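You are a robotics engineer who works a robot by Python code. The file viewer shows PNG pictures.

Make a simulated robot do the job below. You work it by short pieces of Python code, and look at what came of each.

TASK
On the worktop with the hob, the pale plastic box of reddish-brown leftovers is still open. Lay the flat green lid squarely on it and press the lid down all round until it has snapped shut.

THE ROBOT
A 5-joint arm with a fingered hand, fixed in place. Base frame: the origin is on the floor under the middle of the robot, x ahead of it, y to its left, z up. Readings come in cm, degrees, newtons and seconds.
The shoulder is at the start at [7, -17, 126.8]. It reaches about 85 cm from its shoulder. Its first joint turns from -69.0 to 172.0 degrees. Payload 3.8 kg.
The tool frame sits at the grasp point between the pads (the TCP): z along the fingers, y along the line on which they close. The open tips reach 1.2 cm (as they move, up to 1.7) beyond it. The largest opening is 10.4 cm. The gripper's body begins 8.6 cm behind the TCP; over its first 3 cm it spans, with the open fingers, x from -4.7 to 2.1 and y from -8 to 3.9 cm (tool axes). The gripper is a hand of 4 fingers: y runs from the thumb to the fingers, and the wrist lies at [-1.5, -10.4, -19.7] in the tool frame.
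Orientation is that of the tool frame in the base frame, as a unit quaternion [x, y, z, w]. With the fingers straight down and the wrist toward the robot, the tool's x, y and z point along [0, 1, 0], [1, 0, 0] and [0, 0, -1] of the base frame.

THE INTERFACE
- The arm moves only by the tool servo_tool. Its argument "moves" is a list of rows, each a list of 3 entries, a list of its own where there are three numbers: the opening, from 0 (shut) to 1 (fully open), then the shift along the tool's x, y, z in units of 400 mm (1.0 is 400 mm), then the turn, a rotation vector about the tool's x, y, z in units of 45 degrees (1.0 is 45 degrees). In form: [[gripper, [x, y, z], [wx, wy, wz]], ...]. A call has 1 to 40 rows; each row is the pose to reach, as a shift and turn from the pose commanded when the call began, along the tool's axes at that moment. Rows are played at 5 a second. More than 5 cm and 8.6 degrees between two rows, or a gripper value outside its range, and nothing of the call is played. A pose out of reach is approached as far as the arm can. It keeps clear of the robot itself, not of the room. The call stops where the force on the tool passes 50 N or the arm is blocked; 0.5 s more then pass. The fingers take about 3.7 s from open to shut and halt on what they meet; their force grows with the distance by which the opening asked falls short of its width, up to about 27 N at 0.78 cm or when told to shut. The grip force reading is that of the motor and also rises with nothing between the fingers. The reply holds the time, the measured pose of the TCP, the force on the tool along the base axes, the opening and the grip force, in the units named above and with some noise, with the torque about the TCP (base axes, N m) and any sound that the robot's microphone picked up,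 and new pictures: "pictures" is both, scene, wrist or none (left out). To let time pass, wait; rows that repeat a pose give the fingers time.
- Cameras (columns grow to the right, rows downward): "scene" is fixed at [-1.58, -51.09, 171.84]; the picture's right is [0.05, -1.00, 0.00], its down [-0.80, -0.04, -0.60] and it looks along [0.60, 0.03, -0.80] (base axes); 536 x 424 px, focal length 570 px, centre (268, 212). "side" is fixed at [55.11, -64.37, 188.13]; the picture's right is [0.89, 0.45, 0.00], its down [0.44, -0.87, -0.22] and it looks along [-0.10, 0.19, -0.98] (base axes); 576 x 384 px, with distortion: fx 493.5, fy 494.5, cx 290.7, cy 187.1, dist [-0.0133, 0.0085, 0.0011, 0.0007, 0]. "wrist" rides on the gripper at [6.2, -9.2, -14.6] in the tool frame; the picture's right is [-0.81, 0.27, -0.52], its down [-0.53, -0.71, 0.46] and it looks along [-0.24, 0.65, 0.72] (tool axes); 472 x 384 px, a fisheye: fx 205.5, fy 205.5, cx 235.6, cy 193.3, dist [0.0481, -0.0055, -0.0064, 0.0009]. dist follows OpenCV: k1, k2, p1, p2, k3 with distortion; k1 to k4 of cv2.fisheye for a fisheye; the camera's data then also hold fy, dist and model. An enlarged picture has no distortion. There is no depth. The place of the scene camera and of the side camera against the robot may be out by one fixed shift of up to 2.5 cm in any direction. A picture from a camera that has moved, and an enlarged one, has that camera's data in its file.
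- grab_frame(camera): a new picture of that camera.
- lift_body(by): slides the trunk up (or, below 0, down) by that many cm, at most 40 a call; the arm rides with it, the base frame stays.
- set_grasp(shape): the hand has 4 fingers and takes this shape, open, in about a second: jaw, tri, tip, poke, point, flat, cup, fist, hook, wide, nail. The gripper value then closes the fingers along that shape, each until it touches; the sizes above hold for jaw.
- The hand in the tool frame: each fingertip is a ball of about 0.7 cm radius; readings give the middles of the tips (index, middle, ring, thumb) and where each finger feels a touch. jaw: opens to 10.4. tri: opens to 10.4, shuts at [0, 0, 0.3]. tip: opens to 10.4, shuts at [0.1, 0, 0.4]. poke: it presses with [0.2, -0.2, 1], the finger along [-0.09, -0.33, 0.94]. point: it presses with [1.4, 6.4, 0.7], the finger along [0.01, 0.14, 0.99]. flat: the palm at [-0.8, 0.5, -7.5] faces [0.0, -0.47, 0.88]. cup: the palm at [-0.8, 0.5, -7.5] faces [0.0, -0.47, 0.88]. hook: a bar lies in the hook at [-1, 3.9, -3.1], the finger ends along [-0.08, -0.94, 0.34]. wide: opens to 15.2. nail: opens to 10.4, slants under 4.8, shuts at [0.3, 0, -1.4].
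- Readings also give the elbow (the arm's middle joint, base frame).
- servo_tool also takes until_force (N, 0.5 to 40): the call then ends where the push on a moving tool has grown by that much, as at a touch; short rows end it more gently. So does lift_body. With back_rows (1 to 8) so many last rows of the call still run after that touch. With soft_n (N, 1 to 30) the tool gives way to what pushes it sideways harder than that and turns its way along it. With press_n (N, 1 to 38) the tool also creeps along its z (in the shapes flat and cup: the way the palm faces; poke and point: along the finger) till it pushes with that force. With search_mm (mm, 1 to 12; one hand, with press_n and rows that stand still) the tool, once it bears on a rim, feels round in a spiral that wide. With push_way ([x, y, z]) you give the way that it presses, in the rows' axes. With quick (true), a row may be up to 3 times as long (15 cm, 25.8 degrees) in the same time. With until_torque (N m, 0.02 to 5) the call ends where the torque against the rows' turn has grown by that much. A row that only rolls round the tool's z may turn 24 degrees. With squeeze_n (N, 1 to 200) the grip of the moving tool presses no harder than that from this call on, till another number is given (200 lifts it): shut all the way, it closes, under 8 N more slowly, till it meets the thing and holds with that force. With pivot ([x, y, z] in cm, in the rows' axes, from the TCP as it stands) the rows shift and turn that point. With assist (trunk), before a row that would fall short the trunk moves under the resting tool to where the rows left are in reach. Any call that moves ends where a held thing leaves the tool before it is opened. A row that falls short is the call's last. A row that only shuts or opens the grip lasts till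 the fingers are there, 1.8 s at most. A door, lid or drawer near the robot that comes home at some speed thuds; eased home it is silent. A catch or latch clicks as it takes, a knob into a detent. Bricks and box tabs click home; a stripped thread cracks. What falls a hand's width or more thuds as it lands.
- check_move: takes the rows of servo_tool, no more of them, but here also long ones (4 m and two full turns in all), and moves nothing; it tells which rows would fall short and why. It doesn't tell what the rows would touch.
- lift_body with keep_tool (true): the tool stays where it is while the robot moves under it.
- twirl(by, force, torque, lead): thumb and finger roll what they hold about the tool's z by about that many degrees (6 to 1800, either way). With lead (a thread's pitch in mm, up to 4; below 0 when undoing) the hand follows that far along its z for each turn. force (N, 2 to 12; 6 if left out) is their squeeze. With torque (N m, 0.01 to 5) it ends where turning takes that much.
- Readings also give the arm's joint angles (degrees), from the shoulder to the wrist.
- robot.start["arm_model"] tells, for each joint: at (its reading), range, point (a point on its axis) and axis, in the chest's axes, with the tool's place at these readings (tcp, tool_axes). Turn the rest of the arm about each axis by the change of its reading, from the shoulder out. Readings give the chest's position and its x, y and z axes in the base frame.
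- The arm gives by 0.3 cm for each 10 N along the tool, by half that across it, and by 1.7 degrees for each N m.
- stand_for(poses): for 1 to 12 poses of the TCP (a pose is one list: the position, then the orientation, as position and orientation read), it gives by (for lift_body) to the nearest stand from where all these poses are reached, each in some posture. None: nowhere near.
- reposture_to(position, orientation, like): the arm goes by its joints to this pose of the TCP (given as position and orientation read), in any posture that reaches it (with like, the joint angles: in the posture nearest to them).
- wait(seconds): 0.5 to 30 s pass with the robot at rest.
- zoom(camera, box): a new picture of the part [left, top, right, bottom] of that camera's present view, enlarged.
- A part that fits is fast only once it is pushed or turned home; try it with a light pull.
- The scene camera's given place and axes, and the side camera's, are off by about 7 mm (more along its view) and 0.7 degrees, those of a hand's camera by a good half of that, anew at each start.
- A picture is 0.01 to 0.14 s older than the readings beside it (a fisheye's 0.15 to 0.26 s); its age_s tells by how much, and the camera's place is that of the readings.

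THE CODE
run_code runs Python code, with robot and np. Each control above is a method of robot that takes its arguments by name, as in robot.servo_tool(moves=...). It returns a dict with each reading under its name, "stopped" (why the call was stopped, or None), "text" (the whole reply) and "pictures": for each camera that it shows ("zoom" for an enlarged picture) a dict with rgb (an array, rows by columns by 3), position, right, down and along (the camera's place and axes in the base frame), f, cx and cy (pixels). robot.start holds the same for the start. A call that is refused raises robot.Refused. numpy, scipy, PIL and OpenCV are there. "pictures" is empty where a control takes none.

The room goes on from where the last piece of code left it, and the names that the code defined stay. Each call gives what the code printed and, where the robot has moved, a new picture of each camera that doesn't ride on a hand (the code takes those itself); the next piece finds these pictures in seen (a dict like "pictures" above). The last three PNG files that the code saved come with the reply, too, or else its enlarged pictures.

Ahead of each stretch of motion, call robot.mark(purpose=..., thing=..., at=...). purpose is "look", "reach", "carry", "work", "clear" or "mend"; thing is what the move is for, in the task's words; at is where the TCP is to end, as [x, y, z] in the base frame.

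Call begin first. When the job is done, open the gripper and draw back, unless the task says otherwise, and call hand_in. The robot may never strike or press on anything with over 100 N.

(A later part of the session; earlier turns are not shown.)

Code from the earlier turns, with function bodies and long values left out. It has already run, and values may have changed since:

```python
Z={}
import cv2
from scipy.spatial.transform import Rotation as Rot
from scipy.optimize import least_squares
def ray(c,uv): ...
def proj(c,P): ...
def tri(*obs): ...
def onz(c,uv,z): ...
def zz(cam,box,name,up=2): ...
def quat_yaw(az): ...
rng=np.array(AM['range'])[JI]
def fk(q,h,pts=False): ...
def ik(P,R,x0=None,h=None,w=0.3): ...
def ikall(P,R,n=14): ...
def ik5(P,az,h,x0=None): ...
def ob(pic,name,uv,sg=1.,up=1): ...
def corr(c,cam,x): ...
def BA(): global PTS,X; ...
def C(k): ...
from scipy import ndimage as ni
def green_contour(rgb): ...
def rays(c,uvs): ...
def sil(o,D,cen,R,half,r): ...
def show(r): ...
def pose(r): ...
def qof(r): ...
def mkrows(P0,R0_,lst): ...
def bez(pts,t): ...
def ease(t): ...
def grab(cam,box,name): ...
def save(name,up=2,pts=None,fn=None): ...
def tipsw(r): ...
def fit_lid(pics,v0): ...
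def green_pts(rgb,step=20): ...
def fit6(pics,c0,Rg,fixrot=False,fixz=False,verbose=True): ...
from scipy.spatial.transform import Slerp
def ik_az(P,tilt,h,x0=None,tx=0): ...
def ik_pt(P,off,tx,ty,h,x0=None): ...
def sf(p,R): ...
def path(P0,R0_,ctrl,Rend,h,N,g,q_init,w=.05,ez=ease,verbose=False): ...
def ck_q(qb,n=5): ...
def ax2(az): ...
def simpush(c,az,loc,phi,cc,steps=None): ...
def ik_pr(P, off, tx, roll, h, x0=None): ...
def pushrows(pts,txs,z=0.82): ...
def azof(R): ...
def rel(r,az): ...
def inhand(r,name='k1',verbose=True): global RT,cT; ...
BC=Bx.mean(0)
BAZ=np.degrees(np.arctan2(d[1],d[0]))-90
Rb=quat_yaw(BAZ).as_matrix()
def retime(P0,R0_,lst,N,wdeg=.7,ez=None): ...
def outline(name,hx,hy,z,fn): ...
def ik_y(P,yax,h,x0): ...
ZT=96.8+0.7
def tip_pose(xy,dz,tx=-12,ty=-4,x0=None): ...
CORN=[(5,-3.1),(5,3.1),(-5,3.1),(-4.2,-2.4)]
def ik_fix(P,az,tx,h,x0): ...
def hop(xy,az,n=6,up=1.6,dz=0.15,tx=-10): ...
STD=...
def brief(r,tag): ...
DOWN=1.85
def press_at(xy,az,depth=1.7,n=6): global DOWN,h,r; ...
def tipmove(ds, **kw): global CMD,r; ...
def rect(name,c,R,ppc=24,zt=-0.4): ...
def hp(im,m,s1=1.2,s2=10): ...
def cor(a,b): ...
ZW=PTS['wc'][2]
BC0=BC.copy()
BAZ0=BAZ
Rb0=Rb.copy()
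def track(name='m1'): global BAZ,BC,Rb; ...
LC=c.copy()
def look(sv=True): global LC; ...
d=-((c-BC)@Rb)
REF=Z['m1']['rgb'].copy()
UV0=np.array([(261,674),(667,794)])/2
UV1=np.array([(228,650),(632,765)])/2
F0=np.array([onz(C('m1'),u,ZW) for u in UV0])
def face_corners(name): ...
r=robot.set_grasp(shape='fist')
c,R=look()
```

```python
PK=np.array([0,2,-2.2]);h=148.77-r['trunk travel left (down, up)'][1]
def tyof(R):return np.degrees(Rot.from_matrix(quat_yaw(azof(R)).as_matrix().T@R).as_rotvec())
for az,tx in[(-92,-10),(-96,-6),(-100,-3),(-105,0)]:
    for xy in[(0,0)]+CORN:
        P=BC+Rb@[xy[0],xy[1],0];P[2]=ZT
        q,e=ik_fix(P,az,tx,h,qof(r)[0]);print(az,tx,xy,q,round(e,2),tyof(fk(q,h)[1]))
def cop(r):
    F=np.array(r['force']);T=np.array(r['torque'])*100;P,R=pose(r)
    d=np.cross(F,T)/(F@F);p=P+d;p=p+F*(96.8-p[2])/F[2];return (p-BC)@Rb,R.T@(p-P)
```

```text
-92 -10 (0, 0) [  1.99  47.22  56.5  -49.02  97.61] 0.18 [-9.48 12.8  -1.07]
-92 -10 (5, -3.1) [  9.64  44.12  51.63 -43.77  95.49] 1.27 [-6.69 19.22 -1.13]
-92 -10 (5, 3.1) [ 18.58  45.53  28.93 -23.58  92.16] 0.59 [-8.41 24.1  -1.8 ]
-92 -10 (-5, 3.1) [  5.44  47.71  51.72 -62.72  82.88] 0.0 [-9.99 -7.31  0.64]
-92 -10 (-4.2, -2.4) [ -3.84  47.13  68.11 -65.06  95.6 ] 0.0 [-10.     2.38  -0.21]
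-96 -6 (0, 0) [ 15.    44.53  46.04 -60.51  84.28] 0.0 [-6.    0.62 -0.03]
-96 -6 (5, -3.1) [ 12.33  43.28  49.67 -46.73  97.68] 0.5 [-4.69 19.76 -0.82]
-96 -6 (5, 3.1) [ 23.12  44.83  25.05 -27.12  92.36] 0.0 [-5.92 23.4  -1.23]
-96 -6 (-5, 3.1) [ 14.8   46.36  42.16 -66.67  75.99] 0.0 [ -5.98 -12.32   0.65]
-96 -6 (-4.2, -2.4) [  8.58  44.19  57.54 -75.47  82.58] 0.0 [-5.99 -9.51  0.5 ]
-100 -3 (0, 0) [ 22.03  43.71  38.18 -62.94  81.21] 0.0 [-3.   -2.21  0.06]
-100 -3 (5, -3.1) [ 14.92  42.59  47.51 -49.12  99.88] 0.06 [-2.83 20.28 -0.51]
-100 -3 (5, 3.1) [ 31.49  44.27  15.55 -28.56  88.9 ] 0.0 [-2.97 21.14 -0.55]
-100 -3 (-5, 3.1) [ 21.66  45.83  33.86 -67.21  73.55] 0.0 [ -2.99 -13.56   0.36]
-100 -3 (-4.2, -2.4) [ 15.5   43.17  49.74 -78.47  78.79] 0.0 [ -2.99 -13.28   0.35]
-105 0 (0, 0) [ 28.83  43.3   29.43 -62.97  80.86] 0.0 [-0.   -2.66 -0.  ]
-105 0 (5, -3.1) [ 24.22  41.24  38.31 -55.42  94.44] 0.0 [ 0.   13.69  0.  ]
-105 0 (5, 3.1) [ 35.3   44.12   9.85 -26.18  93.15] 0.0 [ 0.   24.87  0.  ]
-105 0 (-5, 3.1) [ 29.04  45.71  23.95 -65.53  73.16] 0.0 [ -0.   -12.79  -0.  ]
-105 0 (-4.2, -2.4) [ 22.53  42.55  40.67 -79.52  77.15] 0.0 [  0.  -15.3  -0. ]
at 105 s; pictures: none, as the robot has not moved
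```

```python
lst=hop((0,0),-95,5,up=1.2,dz=1.0,tx=-7.5);rows=mkrows(*pose(r),lst)
r=robot.servo_tool(moves=rows);CMD=list(lst[-1][1:]);show(r)
tipmove([[0,0,d] for d in np.arange(.25,2.1,.25)],until_force=4);show(r);print(tyof(pose(r)[1]))
tipmove([[-.03,0,.3],[-.05,0,.6],[-.05,0,.6]]);show(r);print(cop(r))
c,R=look()
```

```text
{'stopped': None, 'time_s': 107.3, 'position': [38.34, -68.76, 96.19], 'orientation': [0.997, -0.044, 0.007, 0.066], 'force': [0.5, -1.3, -0.1], 'torque': [0.0, 0.04, -0.01], 'opening': 9.6, 'gripper_force': 0.0, 'shape': 'fist', 'fingertips': [[0.57, -0.45, -5.72], [-0.93, -0.65, -5.7], [-2.43, -1.0, -6.35], [2.04, 1.81, -1.9]], 'joint angles': [12.3, 45.6, 0.0, 50.8, 0.0, -62.2, 85.5], 'elbow': [15.13, -41.21, 123.78], "joints allow a turn about the tool's z of": [0.0, 0.0], 'trunk travel left (down, up)': [-91.7, 2.3], 'chest position': [-0.06, -0.03, 146.45]}
{'stopped': "stopped in row 6: the force on the tool changed by as much as was asked; the commanded pose now lies on the row's line, as far along as the tool got", 'time_s': 108.9, 'position': [38.52, -68.78, 95.38], 'orientation': [0.996, -0.042, 0.037, 0.068], 'force': [0.1, -1.0, 2.5], 'torque': [0.03, -0.03, -0.04], 'opening': 9.6, 'gripper_force': 0.0, 'shape': 'fist', 'fingertips': [[0.57, -0.45, -5.72], [-0.93, -0.65, -5.7], [-2.43, -1.0, -6.35], [1.98, 1.82, -2.01]], 'touch': [None, None, None, [1.48, -0.62, -2.54]], 'joint angles': [10.8, 45.4, 0.0, 50.6, 0.0, -58.1, 88.8], 'elbow': [14.36, -41.38, 123.29], "joints allow a turn about the tool's z of": [0.0, 0.0], 'trunk travel left (down, up)': [-91.7, 2.3], 'chest position': [-0.1, 0.04, 146.44], 'stopped in row 6': "the force on the tool changed by as much as was asked; the commanded pose now lies on the row's line, as far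 along as the tool got"}
[-7.6   4.59 -0.31]
{'stopped': None, 'time_s': 110.0, 'position': [38.83, -68.66, 95.29], 'orientation': [0.994, -0.041, 0.066, 0.073], 'force': [-0.3, 0.3, 11.4], 'torque': [0.04, -0.19, 0.04], 'opening': 9.6, 'gripper_force': 0.1, 'shape': 'fist', 'fingertips': [[0.57, -0.45, -5.72], [-0.93, -0.65, -5.7], [-2.43, -1.0, -6.35], [1.98, 2.11, -2.06]], 'touch': [None, None, None, [1.66, -0.36, -2.11]], 'joint angles': [9.0, 45.6, 0.0, 51.4, 0.0, -55.2, 92.0], 'elbow': [13.62, -41.13, 123.47], "joints allow a turn about the tool's z of": [0.0, 0.0], 'trunk travel left (down, up)': [-91.7, 2.3], 'chest position': [-0.16, 0.13, 146.46]}
(array([ 1.82, -2.69, -0.88]), array([ 1.79, -0.33, -1.34]))
box moved [ 0.38 -0.9   0.  ] 0.6
['m1', 'm2'] centre [ 38.18 -70.43  96.38] rot [-0.    0.    1.28] res 0.009 [163, 104]
   lid in box frame [ 0.18  0.   -0.46]
at 110 s; pictures: scene, side, m1.png, m2.png
```

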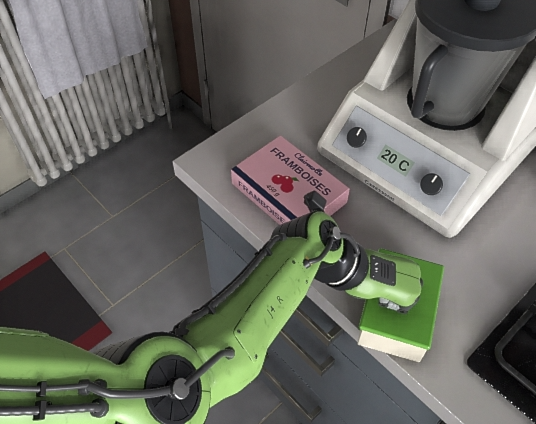

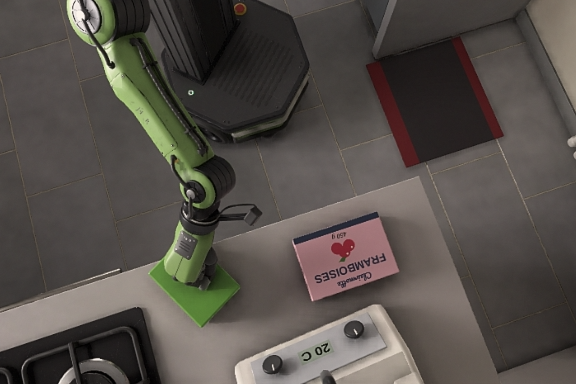

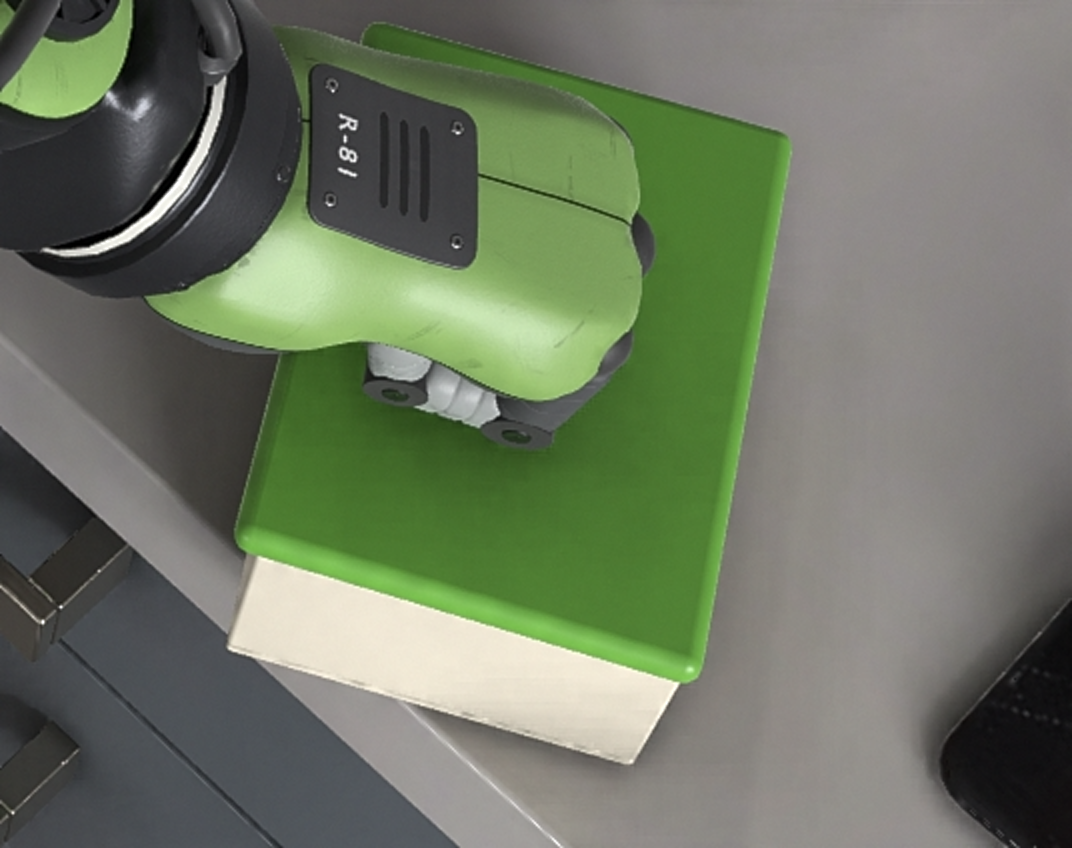

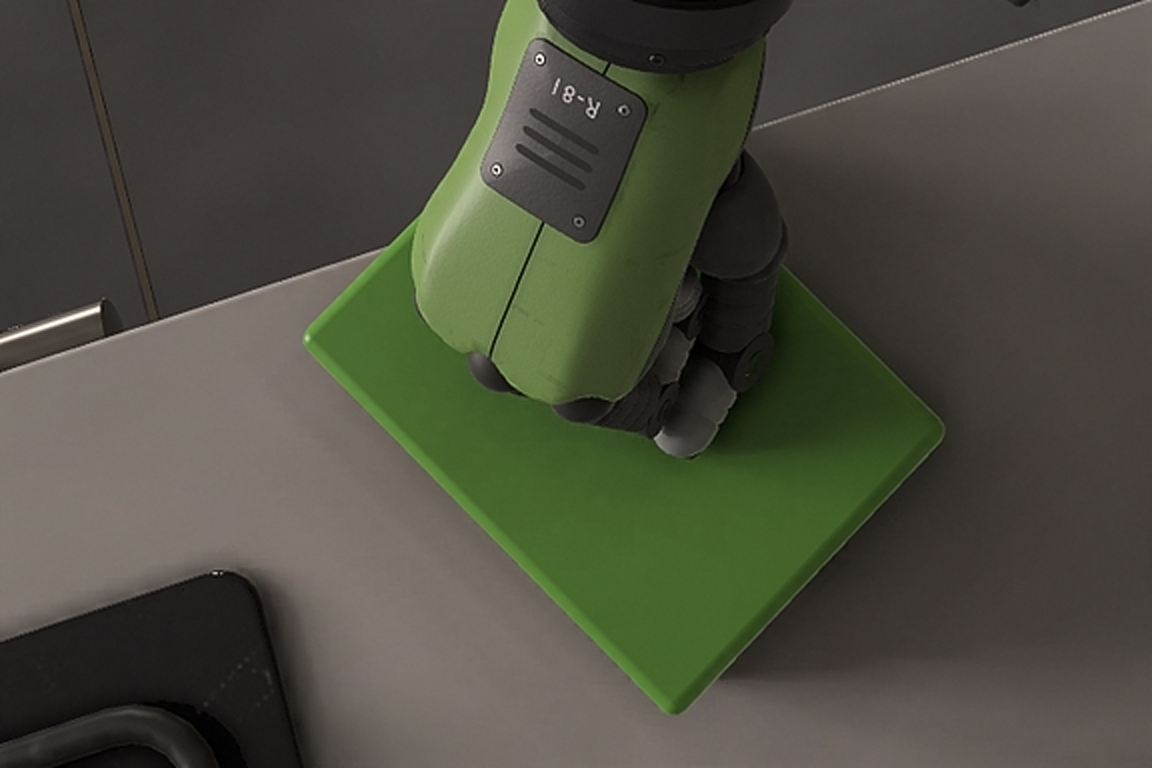

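```python
PK=np.array([1.75,-0.35,-1.4])
tipmove([[-.15,0,.25],[-.22,0,.55],[-.26,0,.85],[-.26,0,.85]]);print(r['text']);print(cop(r))
c,R=look(False)
if np.linalg.norm(((c-BC)@Rb)[:2])<.3 and np.hypot(*r['force'][:2])<.17*r['force'][2]:
    tipmove([[-.04,0,.35],[-.08,0,.75]]+[[-.08,0,.75]]*5);print(r['text']);print(cop(r))
c,R=look()
```

```text
time_s: 111.3
position: [38.81, -68.58, 94.93]
orientation: [0.988, -0.035, 0.127, 0.077]
force: [-1.5, 0.0, 27.8]
torque: [0.09, -0.38, 0.02]
opening: 9.6
gripper_force: 0.1
shape: fist
fingertips: [[0.57, -0.45, -5.72], [-0.93, -0.65, -5.7], [-2.43, -1.0, -6.35], [1.97, 2.05, -2.26]]
touch: [-, -, -, [1.63, -0.34, -1.94]]
joint angles: [4.7, 46.2, 0.0, 53.1, 0.0, -48.3, 99.3]
elbow: [11.87, -41.64, 123.58]
joints allow a turn about the tool's z of: [30.0, -20.0]
trunk travel left (down, up): [-91.7, 2.3]
chest position: [-0.46, 0.38, 146.48]
chest axes: [[1.0, -0.0001, 0.0025], [0.0001, 1.0, -0.0039], [-0.0025, 0.0039, 1.0]]
(array([ 1.45, -2.6 , -0.88]), array([ 1.69, -0.17, -1.53]))
box moved [ 0.38 -0.9   0.  ] 0.58
['m1', 'm2'] centre [ 38.18 -70.43  96.38] rot [-0.    0.01  1.24] res 0.01 [161, 102]
   lid in box frame [ 0.19 -0.   -0.46]
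time_s: 113.2
position: [39.03, -68.71, 94.94]
orientation: [0.987, -0.035, 0.135, 0.075]
force: [-3.7, -2.8, 41.6]
mean force: [-3.46, -1.23, 40.64]
torque: [0.22, -0.49, 0.0]
opening: 9.6
gripper_force: 0.1
shape: fist
fingertips: [[0.57, -0.45, -5.72], [-0.93, -0.65, -5.7], [-2.43, -1.0, -6.35], [1.9, 2.06, -2.35]]
touch: [-, -, -, [1.51, -0.32, -2.04]]
joint angles: [5.5, 45.9, 0.0, 51.5, 0.0, -46.6, 99.1]
elbow: [12.32, -41.48, 123.29]
joints allow a turn about the tool's z of: [30.0, -10.0]
trunk travel left (down, up): [-91.7, 2.3]
chest position: [-0.59, 0.82, 146.55]
chest axes: [[1.0, -0.0001, 0.0041], [0.0001, 1.0, -0.0056], [-0.0041, 0.0056, 1.0]]
(array([ 1.43, -2.54, -0.88]), array([ 1.46, -0.23, -1.57]))
box moved [ 0.38 -0.91  0.  ] 0.65
['m1', 'm2'] centre [ 38.19 -70.42  96.38] rot [-0.    0.02  1.31] res 0.01 [161, 101]
   lid in box frame [ 0.19  0.   -0.46]
at 113 s; pictures: scene, side, m1.png, m2.png
```

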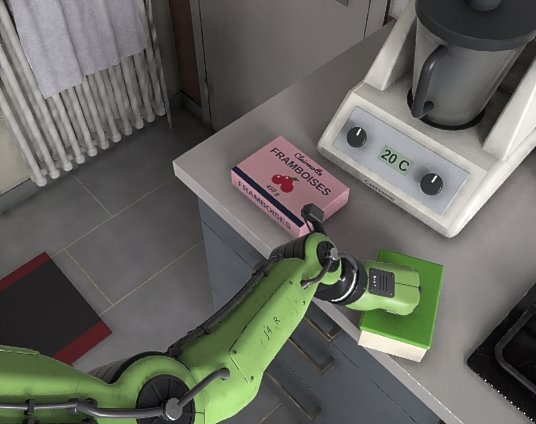

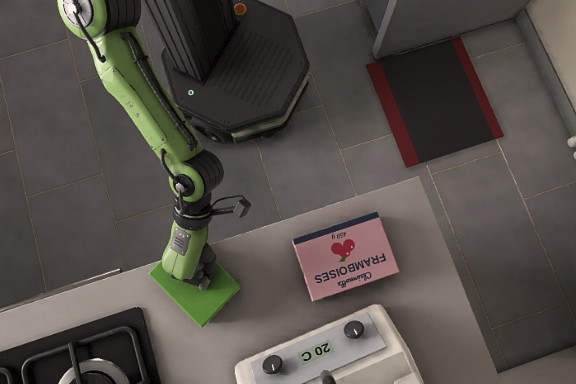

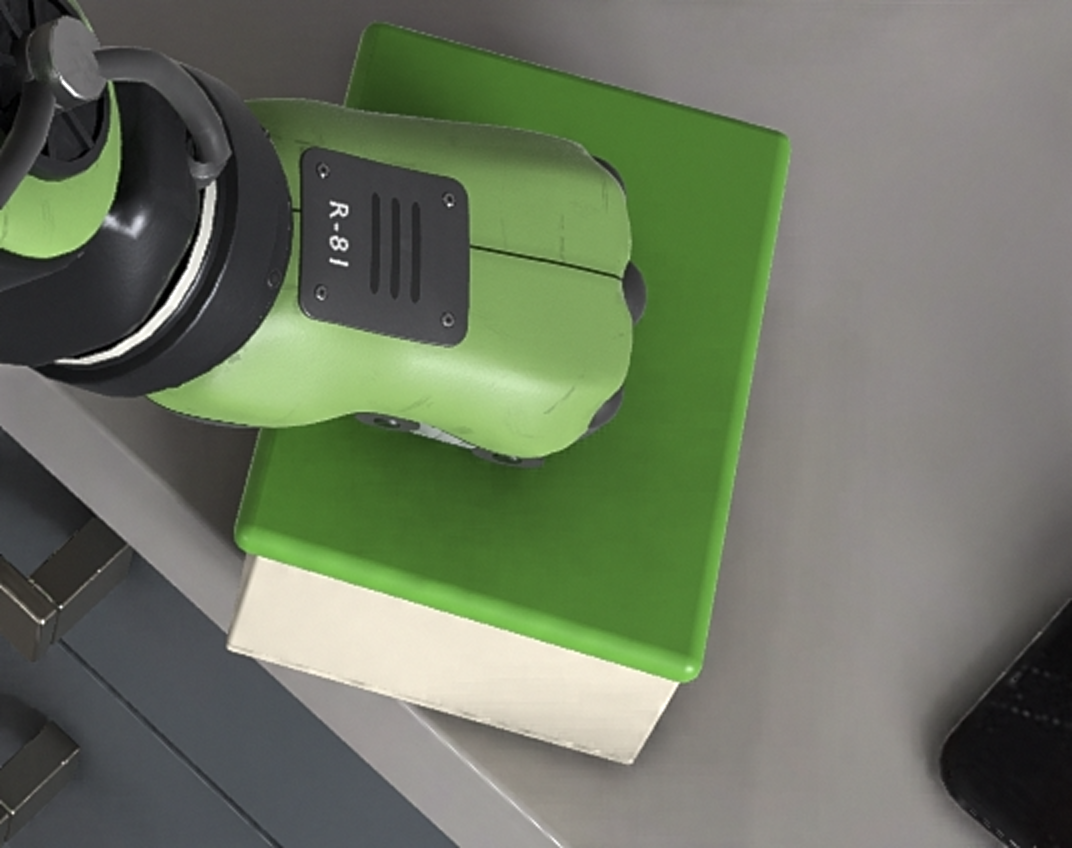

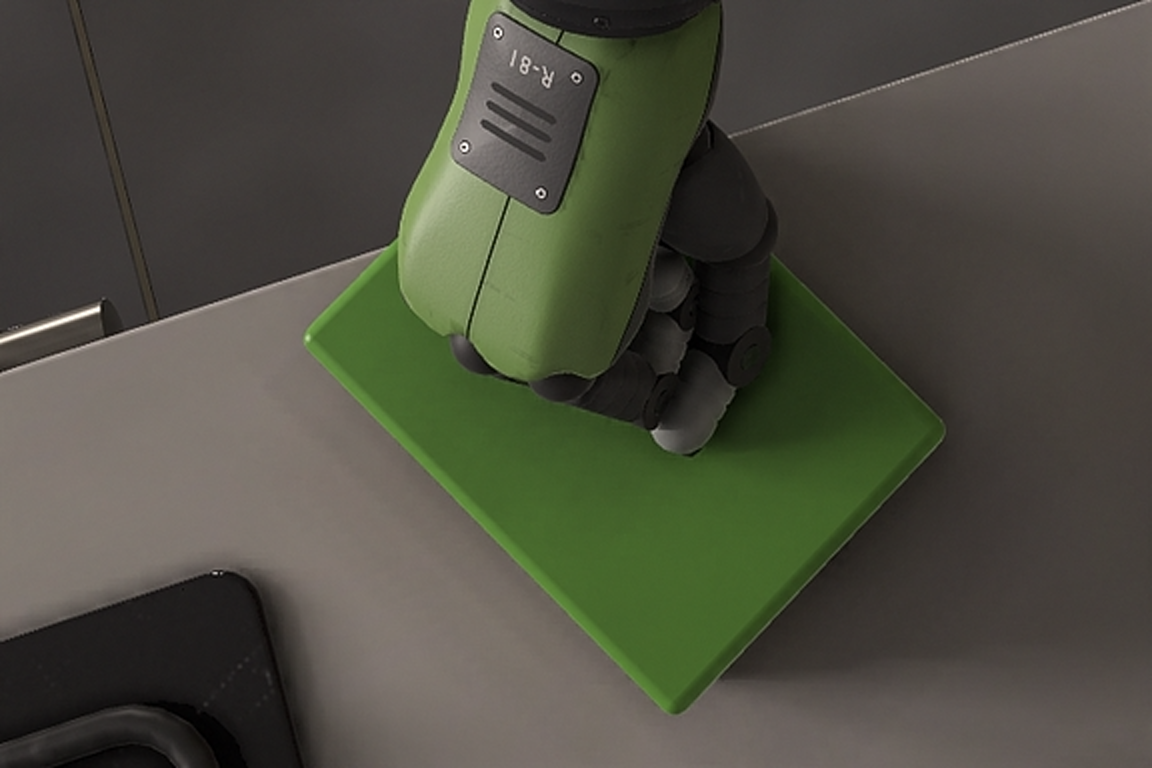

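```python
def ik_min(P,Rref,x0,wv=(.06,.02,.02)):
    def f(q):
        p,R=fk(q,h);return np.r_[3*(p+R@PK-P),np.array(wv)*np.degrees(Rot.from_matrix(Rref.T@R).as_rotvec())]
    return least_squares(f,x0,xtol=1e-13,ftol=1e-13,gtol=1e-13,jac='3-point',method='trf').x
def wmove(Ps,Rend=None,g=1.0,**kw):
    # way points of the pressing point (base frame), turning as little as possible
    global r,CMD
    P0,R0_=CMD;q=ik_min(P0+R0_@PK,R0_,qof(r)[0]);P0,R0_=fk(q,h);lst=[]
    sl=Slerp([0,1],Rot.from_matrix([R0_,R0_ if Rend is None else Rend]))
    for i,P in enumerate(Ps):
        q=ik_min(np.array(P),sl((i+1)/len(Ps)).as_matrix(),q);lst.append((g,*fk(q,h)))
    rows=mkrows(P0,R0_,lst);ck=robot.check_move(moves=rows)['text'];assert ck.startswith('every'),ck
    r=robot.servo_tool(moves=rows,**kw);CMD=list(lst[-1][1:]) if not r['stopped'] else list(pose(r))
def here():return CMD[0]+CMD[1]@PK
def meas():P,R=pose(r);return P+R@PK
def brief(r,tag):print(tag,r['time_s'],'F',r['force'],'pt',(meas()-BC)@Rb,tyof(pose(r)[1]),r['stopped'],{k:r[k] for k in r if k not in STD})
RREF=(quat_yaw(-88)*Rot.from_rotvec(np.radians([-10,2,0]))).as_matrix()
LAST=Rb@np.array([-.2,0,2.2])
def press(xy,depth=1.95,n=5):
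    global LAST
    P=BC+Rb@[xy[0],xy[1],0];P[2]=96.8
    robot.mark(purpose='work',thing='flat green lid',at=list(map(float,P-RREF@PK)))
    a=here()-LAST
    wmove([here()-LAST*.5,a,a+[0,0,.8]])
    a=here();bias=a-meas();bias[2]=0
    wmove([bez([a,a+[0,0,.6],P+bias+[0,0,1.6],P+bias+[0,0,.5]],ease(i/n)) for i in range(1,n+1)],RREF);brief(r,'hop')
    a=here()-[0,0,meas()[2]-96.8];LAST=np.array([-.12,0,-depth])
    wmove([a,a+LAST*.25,a+LAST*.55,a+LAST*.85]+[a+LAST]*3);brief(r,'press');print('  cop',cop(r)[0])
    c,R=look();return np.linalg.norm(((c-BC)@Rb)[:2])<.33 and not r['stopped']
PK=np.array([1.7,-0.35,-1.4])
for xy in[(5,-3.1),(5,3.1)]:
    if not press(xy):break
```

```text
hop 116.0 F [-1.0, -0.3, -0.5] pt [ 5.02 -3.05 -1.32] [-9.04  6.1  -0.48] None {}
press 117.8 F [-3.9, 0.4, 32.1] pt [ 5.53 -3.3  -0.52] [-9.43  9.95 -0.82] None {'mean force': [-3.75, 1.58, 31.68]}
  cop [ 5.58 -2.93 -0.88]
box moved [-0.   -1.61  0.  ] 2.1
['m1', 'm2'] centre [ 37.88 -69.72  96.41] rot [ 0.01 -0.2   0.95] res 0.013 [138, 96]
   lid in box frame [ 0.08  0.1  -0.49]
hop 120.5 F [-0.1, 0.1, -0.8] pt [ 5.03  2.94 -1.68] [-9.58  6.   -0.5 ] None {'out of reach, approached as far as the arm can': 'row 5 (row 5: the arm is stretched; short by 0.4 cm and 2.0 degrees)'}
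Traceback (most recent call last):
  File "code65", line 32, in <module>
    if not press(xy):break
           ~~~~~^^^^
  File "code65", line 28, in press
    wmove([a,a+LAST*.25,a+LAST*.55,a+LAST*.85]+[a+LAST]*3);brief(r,'press');print('  cop',cop(r)[0])
    ~~~~~^^^^^^^^^^^^^^^^^^^^^^^^^^^^^^^^^^^^^^^^^^^^^^^^^
  File "code65", line 13, in wmove
    r=robot.servo_tool(moves=rows,**kw);CMD=list(lst[-1][1:]) if not r['stopped'] else list(pose(r))
Refused: row 2 steps farther than a row can; nothing moved
at 120 s; pictures: scene, side, m1.png, m2.png
```

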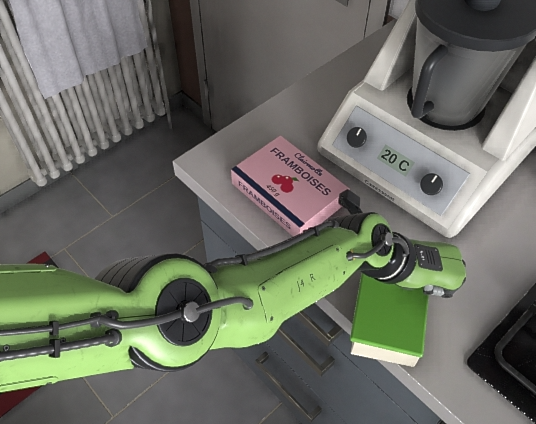

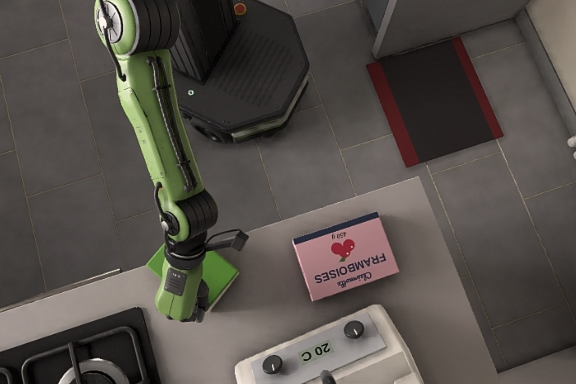

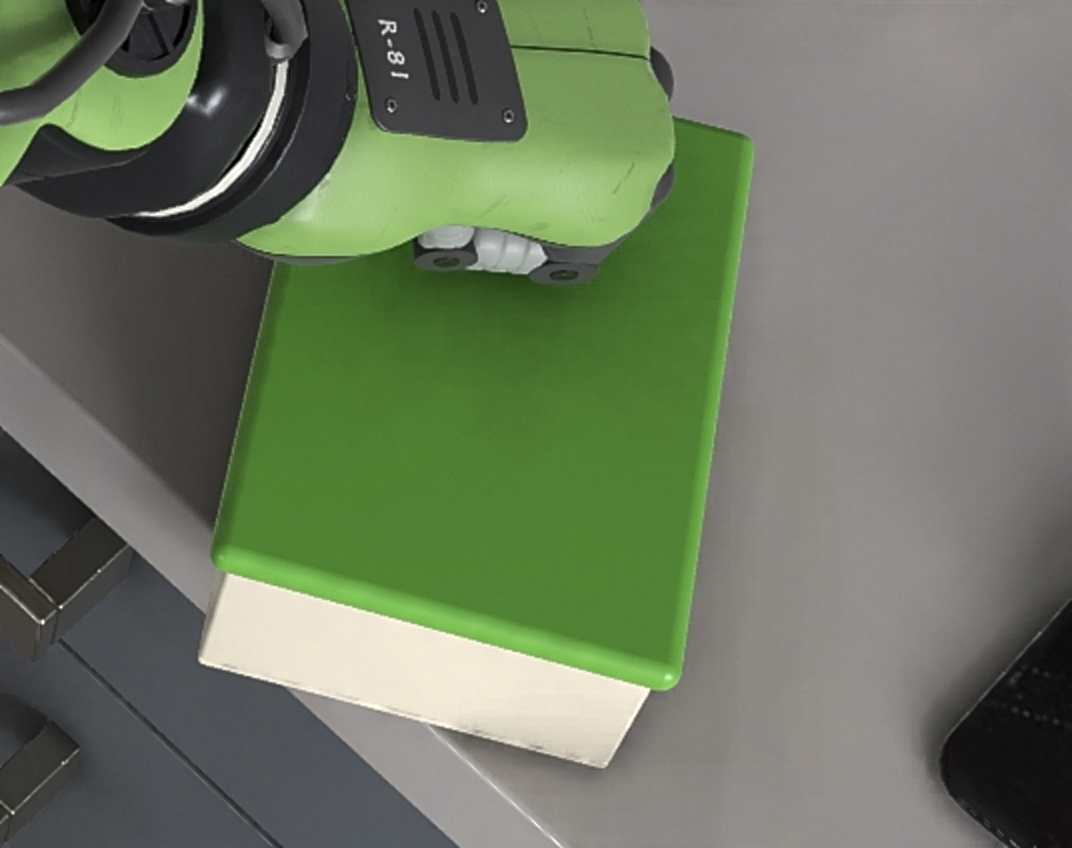

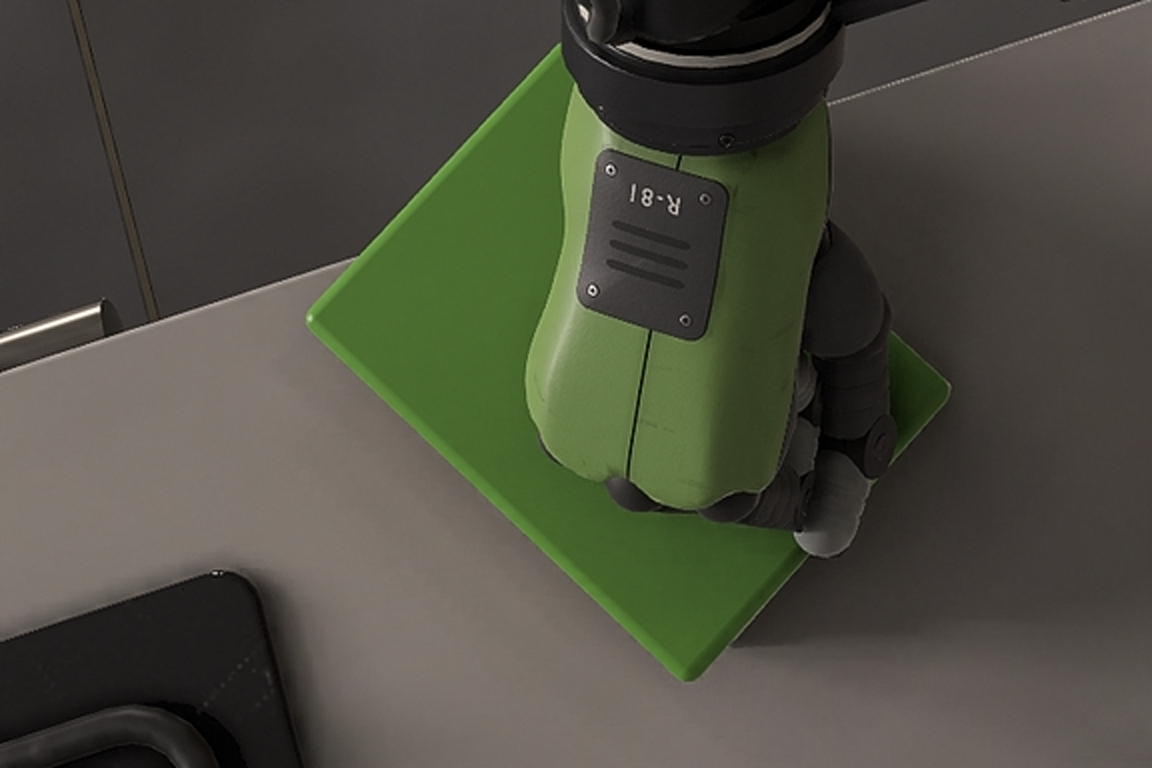

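```python
c,R=look(False)
def tpress(depth=1.95):
    global r,DOWN
    DOWN=float(meas()[2]-96.8+depth)
    r=robot.lift_body(by=-DOWN);brief(r,'press');print('  cop',cop(r)[0])
    c,R=look();return np.linalg.norm(((c-BC)@Rb)[:2])<.33 and not r['stopped']
tpress(2.1)
```

```text
box moved [-0.97 -2.06  0.  ] 5.07
['m1', 'm2'] centre [ 36.8  -68.72  96.38] rot [ 0.01 -0.56  1.51] res 0.006 [129, 70]
   lid in box frame [-0.25 -0.15 -0.46]
press 121.5 F [-3.7, 4.2, 33.0] pt [ 6.32  3.88 -0.48] [-10.67   7.71  -0.72] None {}
  cop [ 6.58  4.06 -0.88]
box moved [-0.05 -1.59  0.  ] 4.01
['m1', 'm2'] centre [ 37.62 -69.49  96.38] rot [ 0.   -0.42  1.56] res 0.006 [117, 73]
   lid in box frame [-0.17 -0.09 -0.46]
at 122 s; pictures: scene, side, m1.png, m2.png
```

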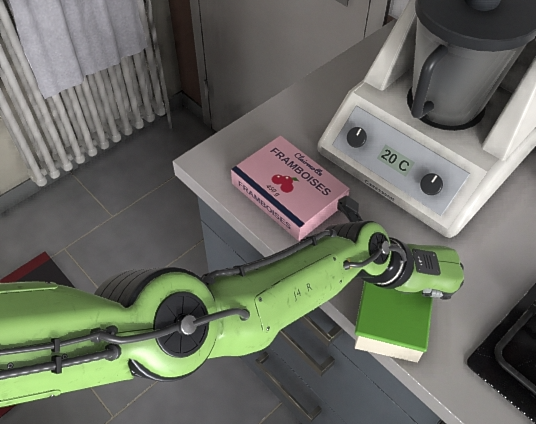

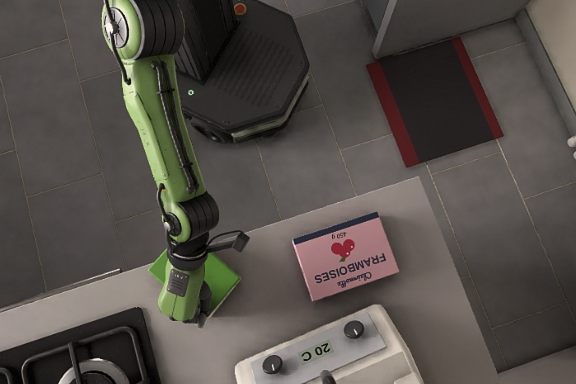

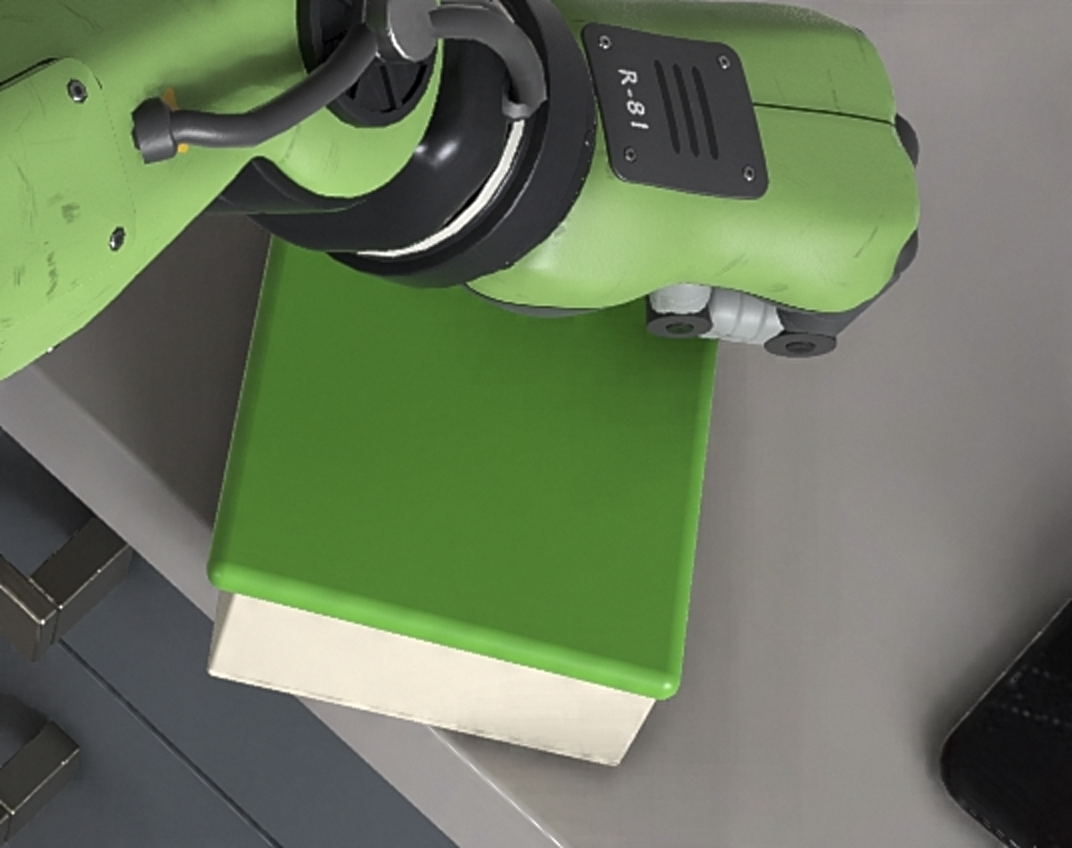

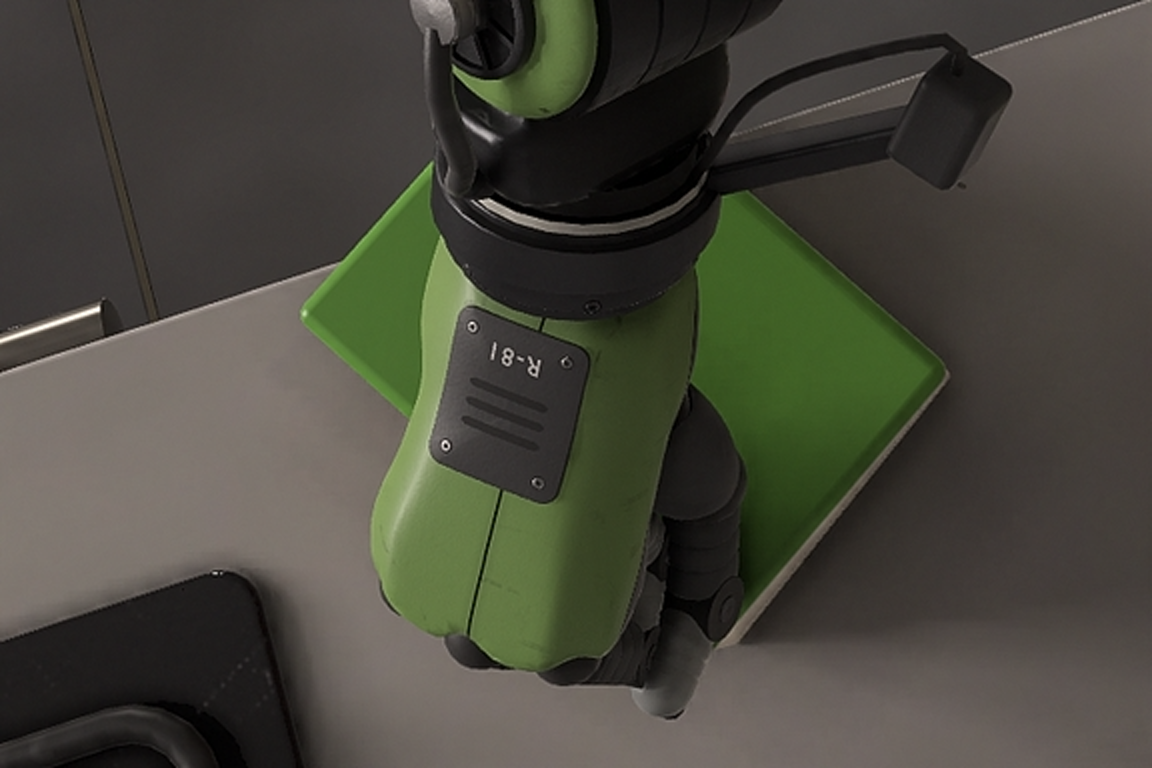

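```python
r=robot.lift_body(by=-0.4,until_force=2);brief(r,'stop');c,R=look(False)
if r['stopped']:
    r=robot.lift_body(by=1.3);brief(r,'up');c,R=look();show(r)
```

```text
stop 122.5 F [-1.6, -1.4, 19.6] pt [ 6.42  3.76 -1.1 ] [-10.69   8.76  -0.82] the force on the tool changed by as much as was asked; the commanded pose is now the measured one {'the hand was carried 1.1 cm aside': ''}
box moved [ 0.21 -1.45  0.  ] 4.58
['m1', 'm2'] centre [ 37.85 -69.7   96.38] rot [ 0.   -0.34  1.5 ] res 0.006 [124, 71]
   lid in box frame [-0.16 -0.08 -0.46]
up 123.5 F [-0.9, -0.6, 2.8] pt [ 5.59  3.48 -1.44] [-10.32   7.98  -0.72] None {}
box moved [-0.01 -1.75 -0.  ] 5.89
['m1', 'm2'] centre [ 37.41 -68.96  96.38] rot [ 0.   -0.51  0.61] res 0.007 [129, 67]
   lid in box frame [-0.52 -0.41 -0.46]
{'stopped': None, 'time_s': 123.5, 'position': [41.37, -75.06, 95.83], 'orientation': [0.992, 0.046, 0.073, 0.087], 'force': [-0.9, -0.6, 2.8], 'torque': [0.01, -0.05, 0.02], 'opening': 9.57, 'gripper_force': 0.0, 'shape': 'fist', 'fingertips': [[0.6, -0.47, -5.78], [-0.93, -0.65, -5.7], [-2.43, -1.0, -6.35], [1.86, 1.06, -1.3]], 'touch': [None, None, None, [1.79, 0.33, -0.86]], 'joint angles': [27.3, 47.0, 0.0, 23.0, 0.0, -32.0, 71.8], 'elbow': [20.3, -41.8, 125.82], 'trunk travel left (down, up)': [-90.1, 3.9], 'chest position': [-0.11, 0.07, 144.86]}
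at 124 s; pictures: scene, side, m1.png, m2.png
```

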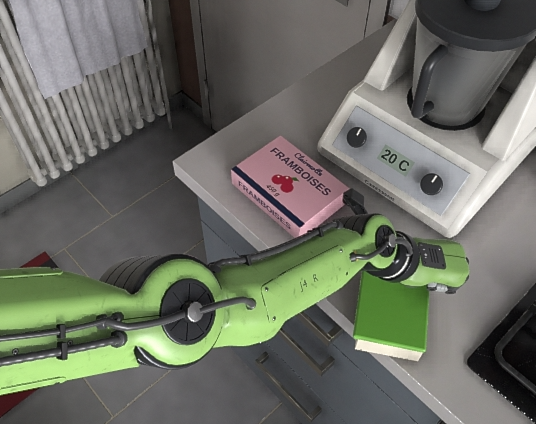

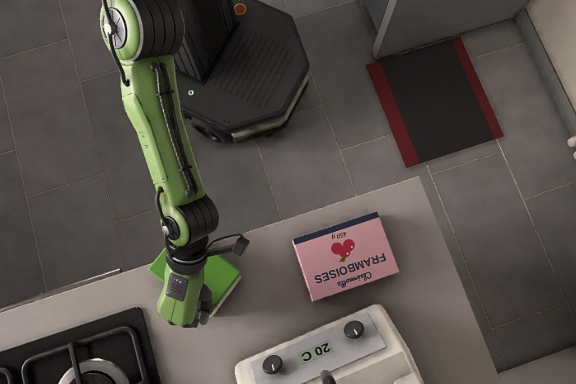

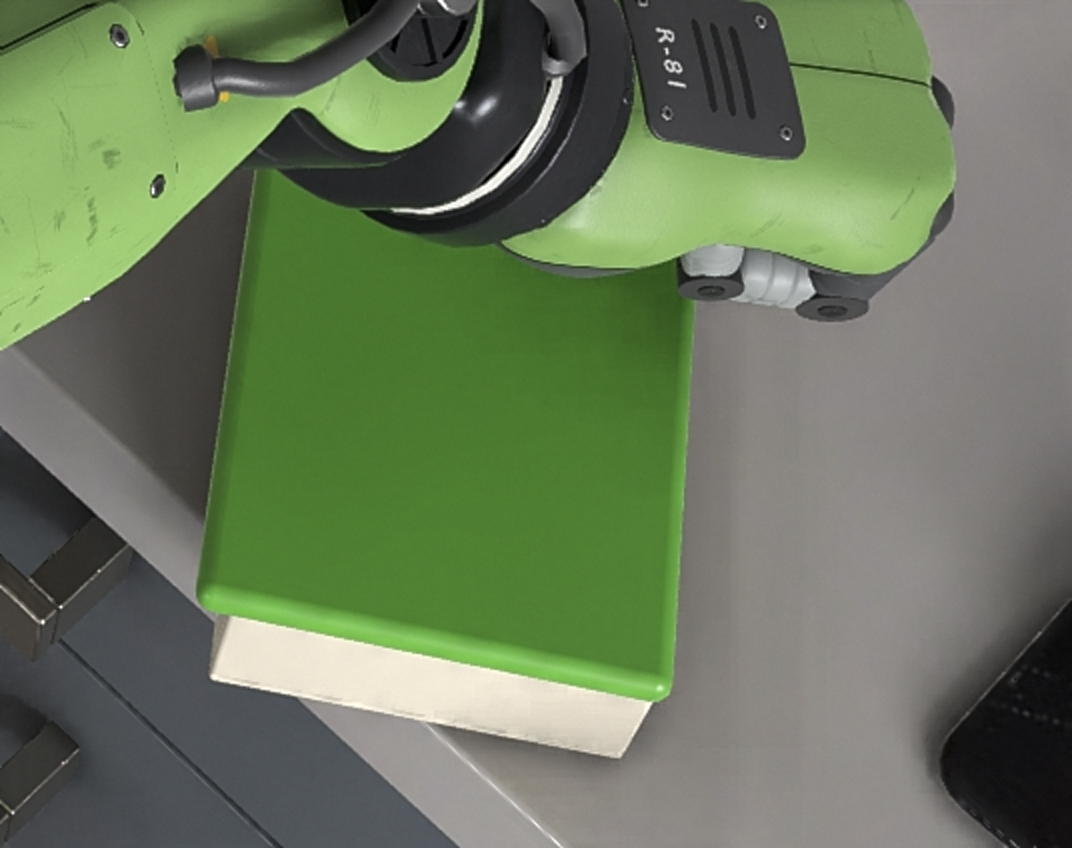

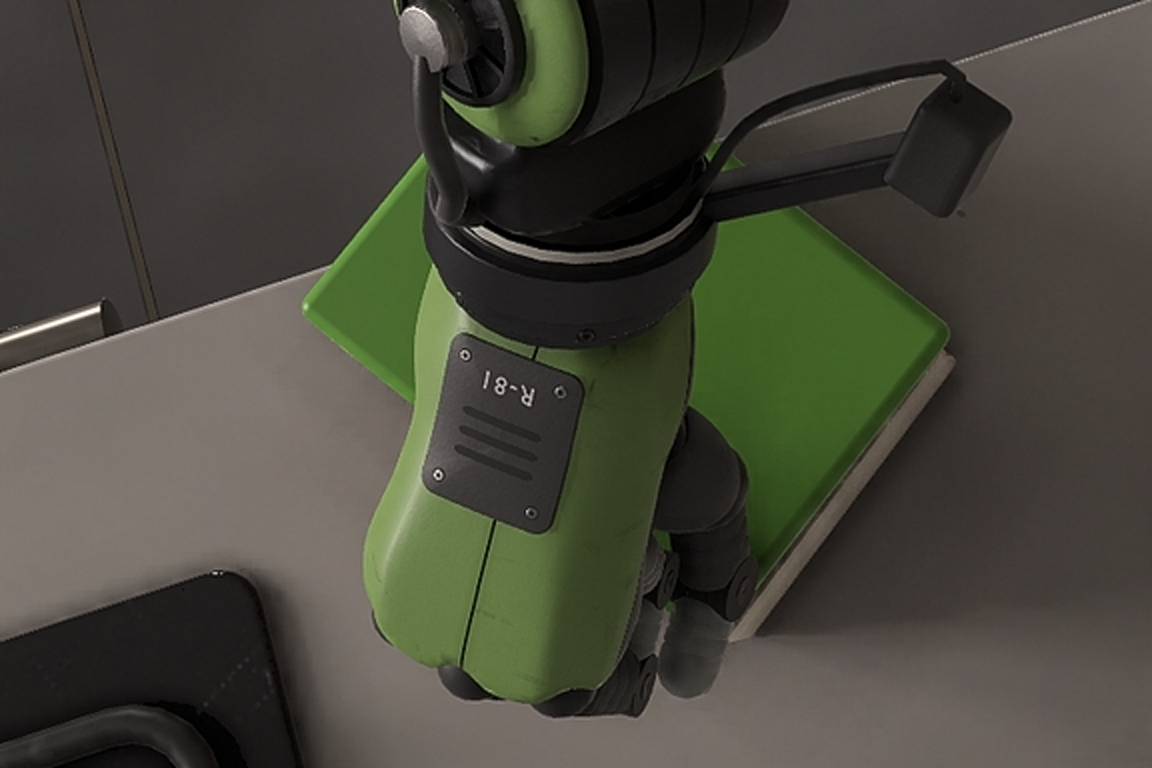

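```python
robot.mark(purpose='mend',thing='flat green lid',at=list(map(float,BC+[0,0,2])))
r=robot.lift_body(by=3.6);brief(r,'up');print(r['fingertips']);c,R=look()
def Rside(az,up):
    a=np.radians(az);z=np.array([np.cos(a),np.sin(a),0]);y=np.array([0,0,1.*up]);return np.stack([np.cross(y,z),y,z],1)
def ik_side(P,up,h,x0):
    def f(q):
        p,R=fk(q,h);return np.r_[p+R@[0,0,.3]-P,20*(R[:,1]-[0,0,up])]
    o=least_squares(f,np.clip(x0,rng[:,0]+.1,rng[:,1]-.1),bounds=(rng[:,0],rng[:,1]));R=fk(o.x,h)[1]
    return o.x,np.linalg.norm(o.fun),np.degrees(np.arctan2(R[1,2],R[0,2]))
PP=BC+Rb@[0,-6.4,-.46];print(PP,BAZ)
for up in(1,-1):
    for hh in range(100,149,6):
        out=[]
        for x0 in([0,40,60,60,0],[0,40,60,60,-60],[0,40,90,-30,-120],[0,40,90,-30,160],[-30,40,90,30,60],[40,40,90,-60,160],[-20,40,90,0,-160]):
            q,e,az=ik_side(PP,up,hh,x0)
            if e<.05 and not any(abs(az-o)<1 for o in out):out.append(az);print(up,hh,q,round(az,1),'elbow',fk(q,hh,True)[2][2])
```

```text
up 124.6 F [-0.4, -0.4, 0.1] pt [ 5.66  3.93 -4.84] [-10.2    7.85  -0.7 ] None {}
[[0.6, -0.47, -5.78], [-0.93, -0.65, -5.7], [-2.43, -1.0, -6.35], [2.01, 1.61, -1.91]]
box moved [-0.01 -1.75 -0.  ] 5.89
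['m1', 'm2'] centre [ 37.43 -68.95  96.38] rot [ 0.01 -0.38  0.33] res 0.005 [151, 65]
   lid in box frame [-0.5  -0.43 -0.46]
[ 38.95 -63.15  96.38] -99.85826699260829
1 100 [ 32.17  70.66  12.77 105.81  90.61] 34.4 elbow [ 15.44 -49.01  92.07]
1 106 [ 30.15  66.38   6.23 108.82  82.72] 29.1 elbow [ 16.33 -48.08  95.74]
-1 100 [ -36.76  104.75   19.49  107.19 -104.05] 46.3 elbow [ 14.49 -49.8  105.17]
-1 106 [ -39.64  100.96   25.87  100.21 -108.8 ] 46.4 elbow [ 13.34 -50.3  109.09]
-1 112 [ -41.66   96.88   32.75   91.11 -111.75] 43.8 elbow [ 11.86 -50.68 113.08]
-1 118 [ -42.69   92.24   40.06   79.88 -113.11] 38.6 elbow [ 10.02 -50.9  116.98]
-1 118 [  13.3    54.29   99.06 -110.24  -98.33] -94.1 elbow [ 14.38 -44.54  99.41]
-1 124 [ -42.67   86.75   47.79   66.29 -113.19] 30.7 elbow [  7.82 -50.87 120.59]
-1 124 [  4.49  52.98  98.44 -99.72 -94.67] -88.2 elbow [ 11.5  -44.08 103.87]
-1 130 [ -41.42   80.06   56.06   49.65 -112.36] 19.5 elbow [  5.28 -50.41 123.66]
-1 136 [ -38.11   71.29   65.03   28.22 -111.07] 3.9 elbow [  2.55 -49.13 125.61]
-1 142 [ -29.54   58.22   71.82    1.87 -112.18] -17.4 elbow [  0.7  -45.83 124.99]
-1 148 [ -17.56   45.69   62.29   -3.33 -121.32] -27.5 elbow [  2.61 -41.27 124.51]
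at 125 s; pictures: scene, side, m1.png, m2.png
```

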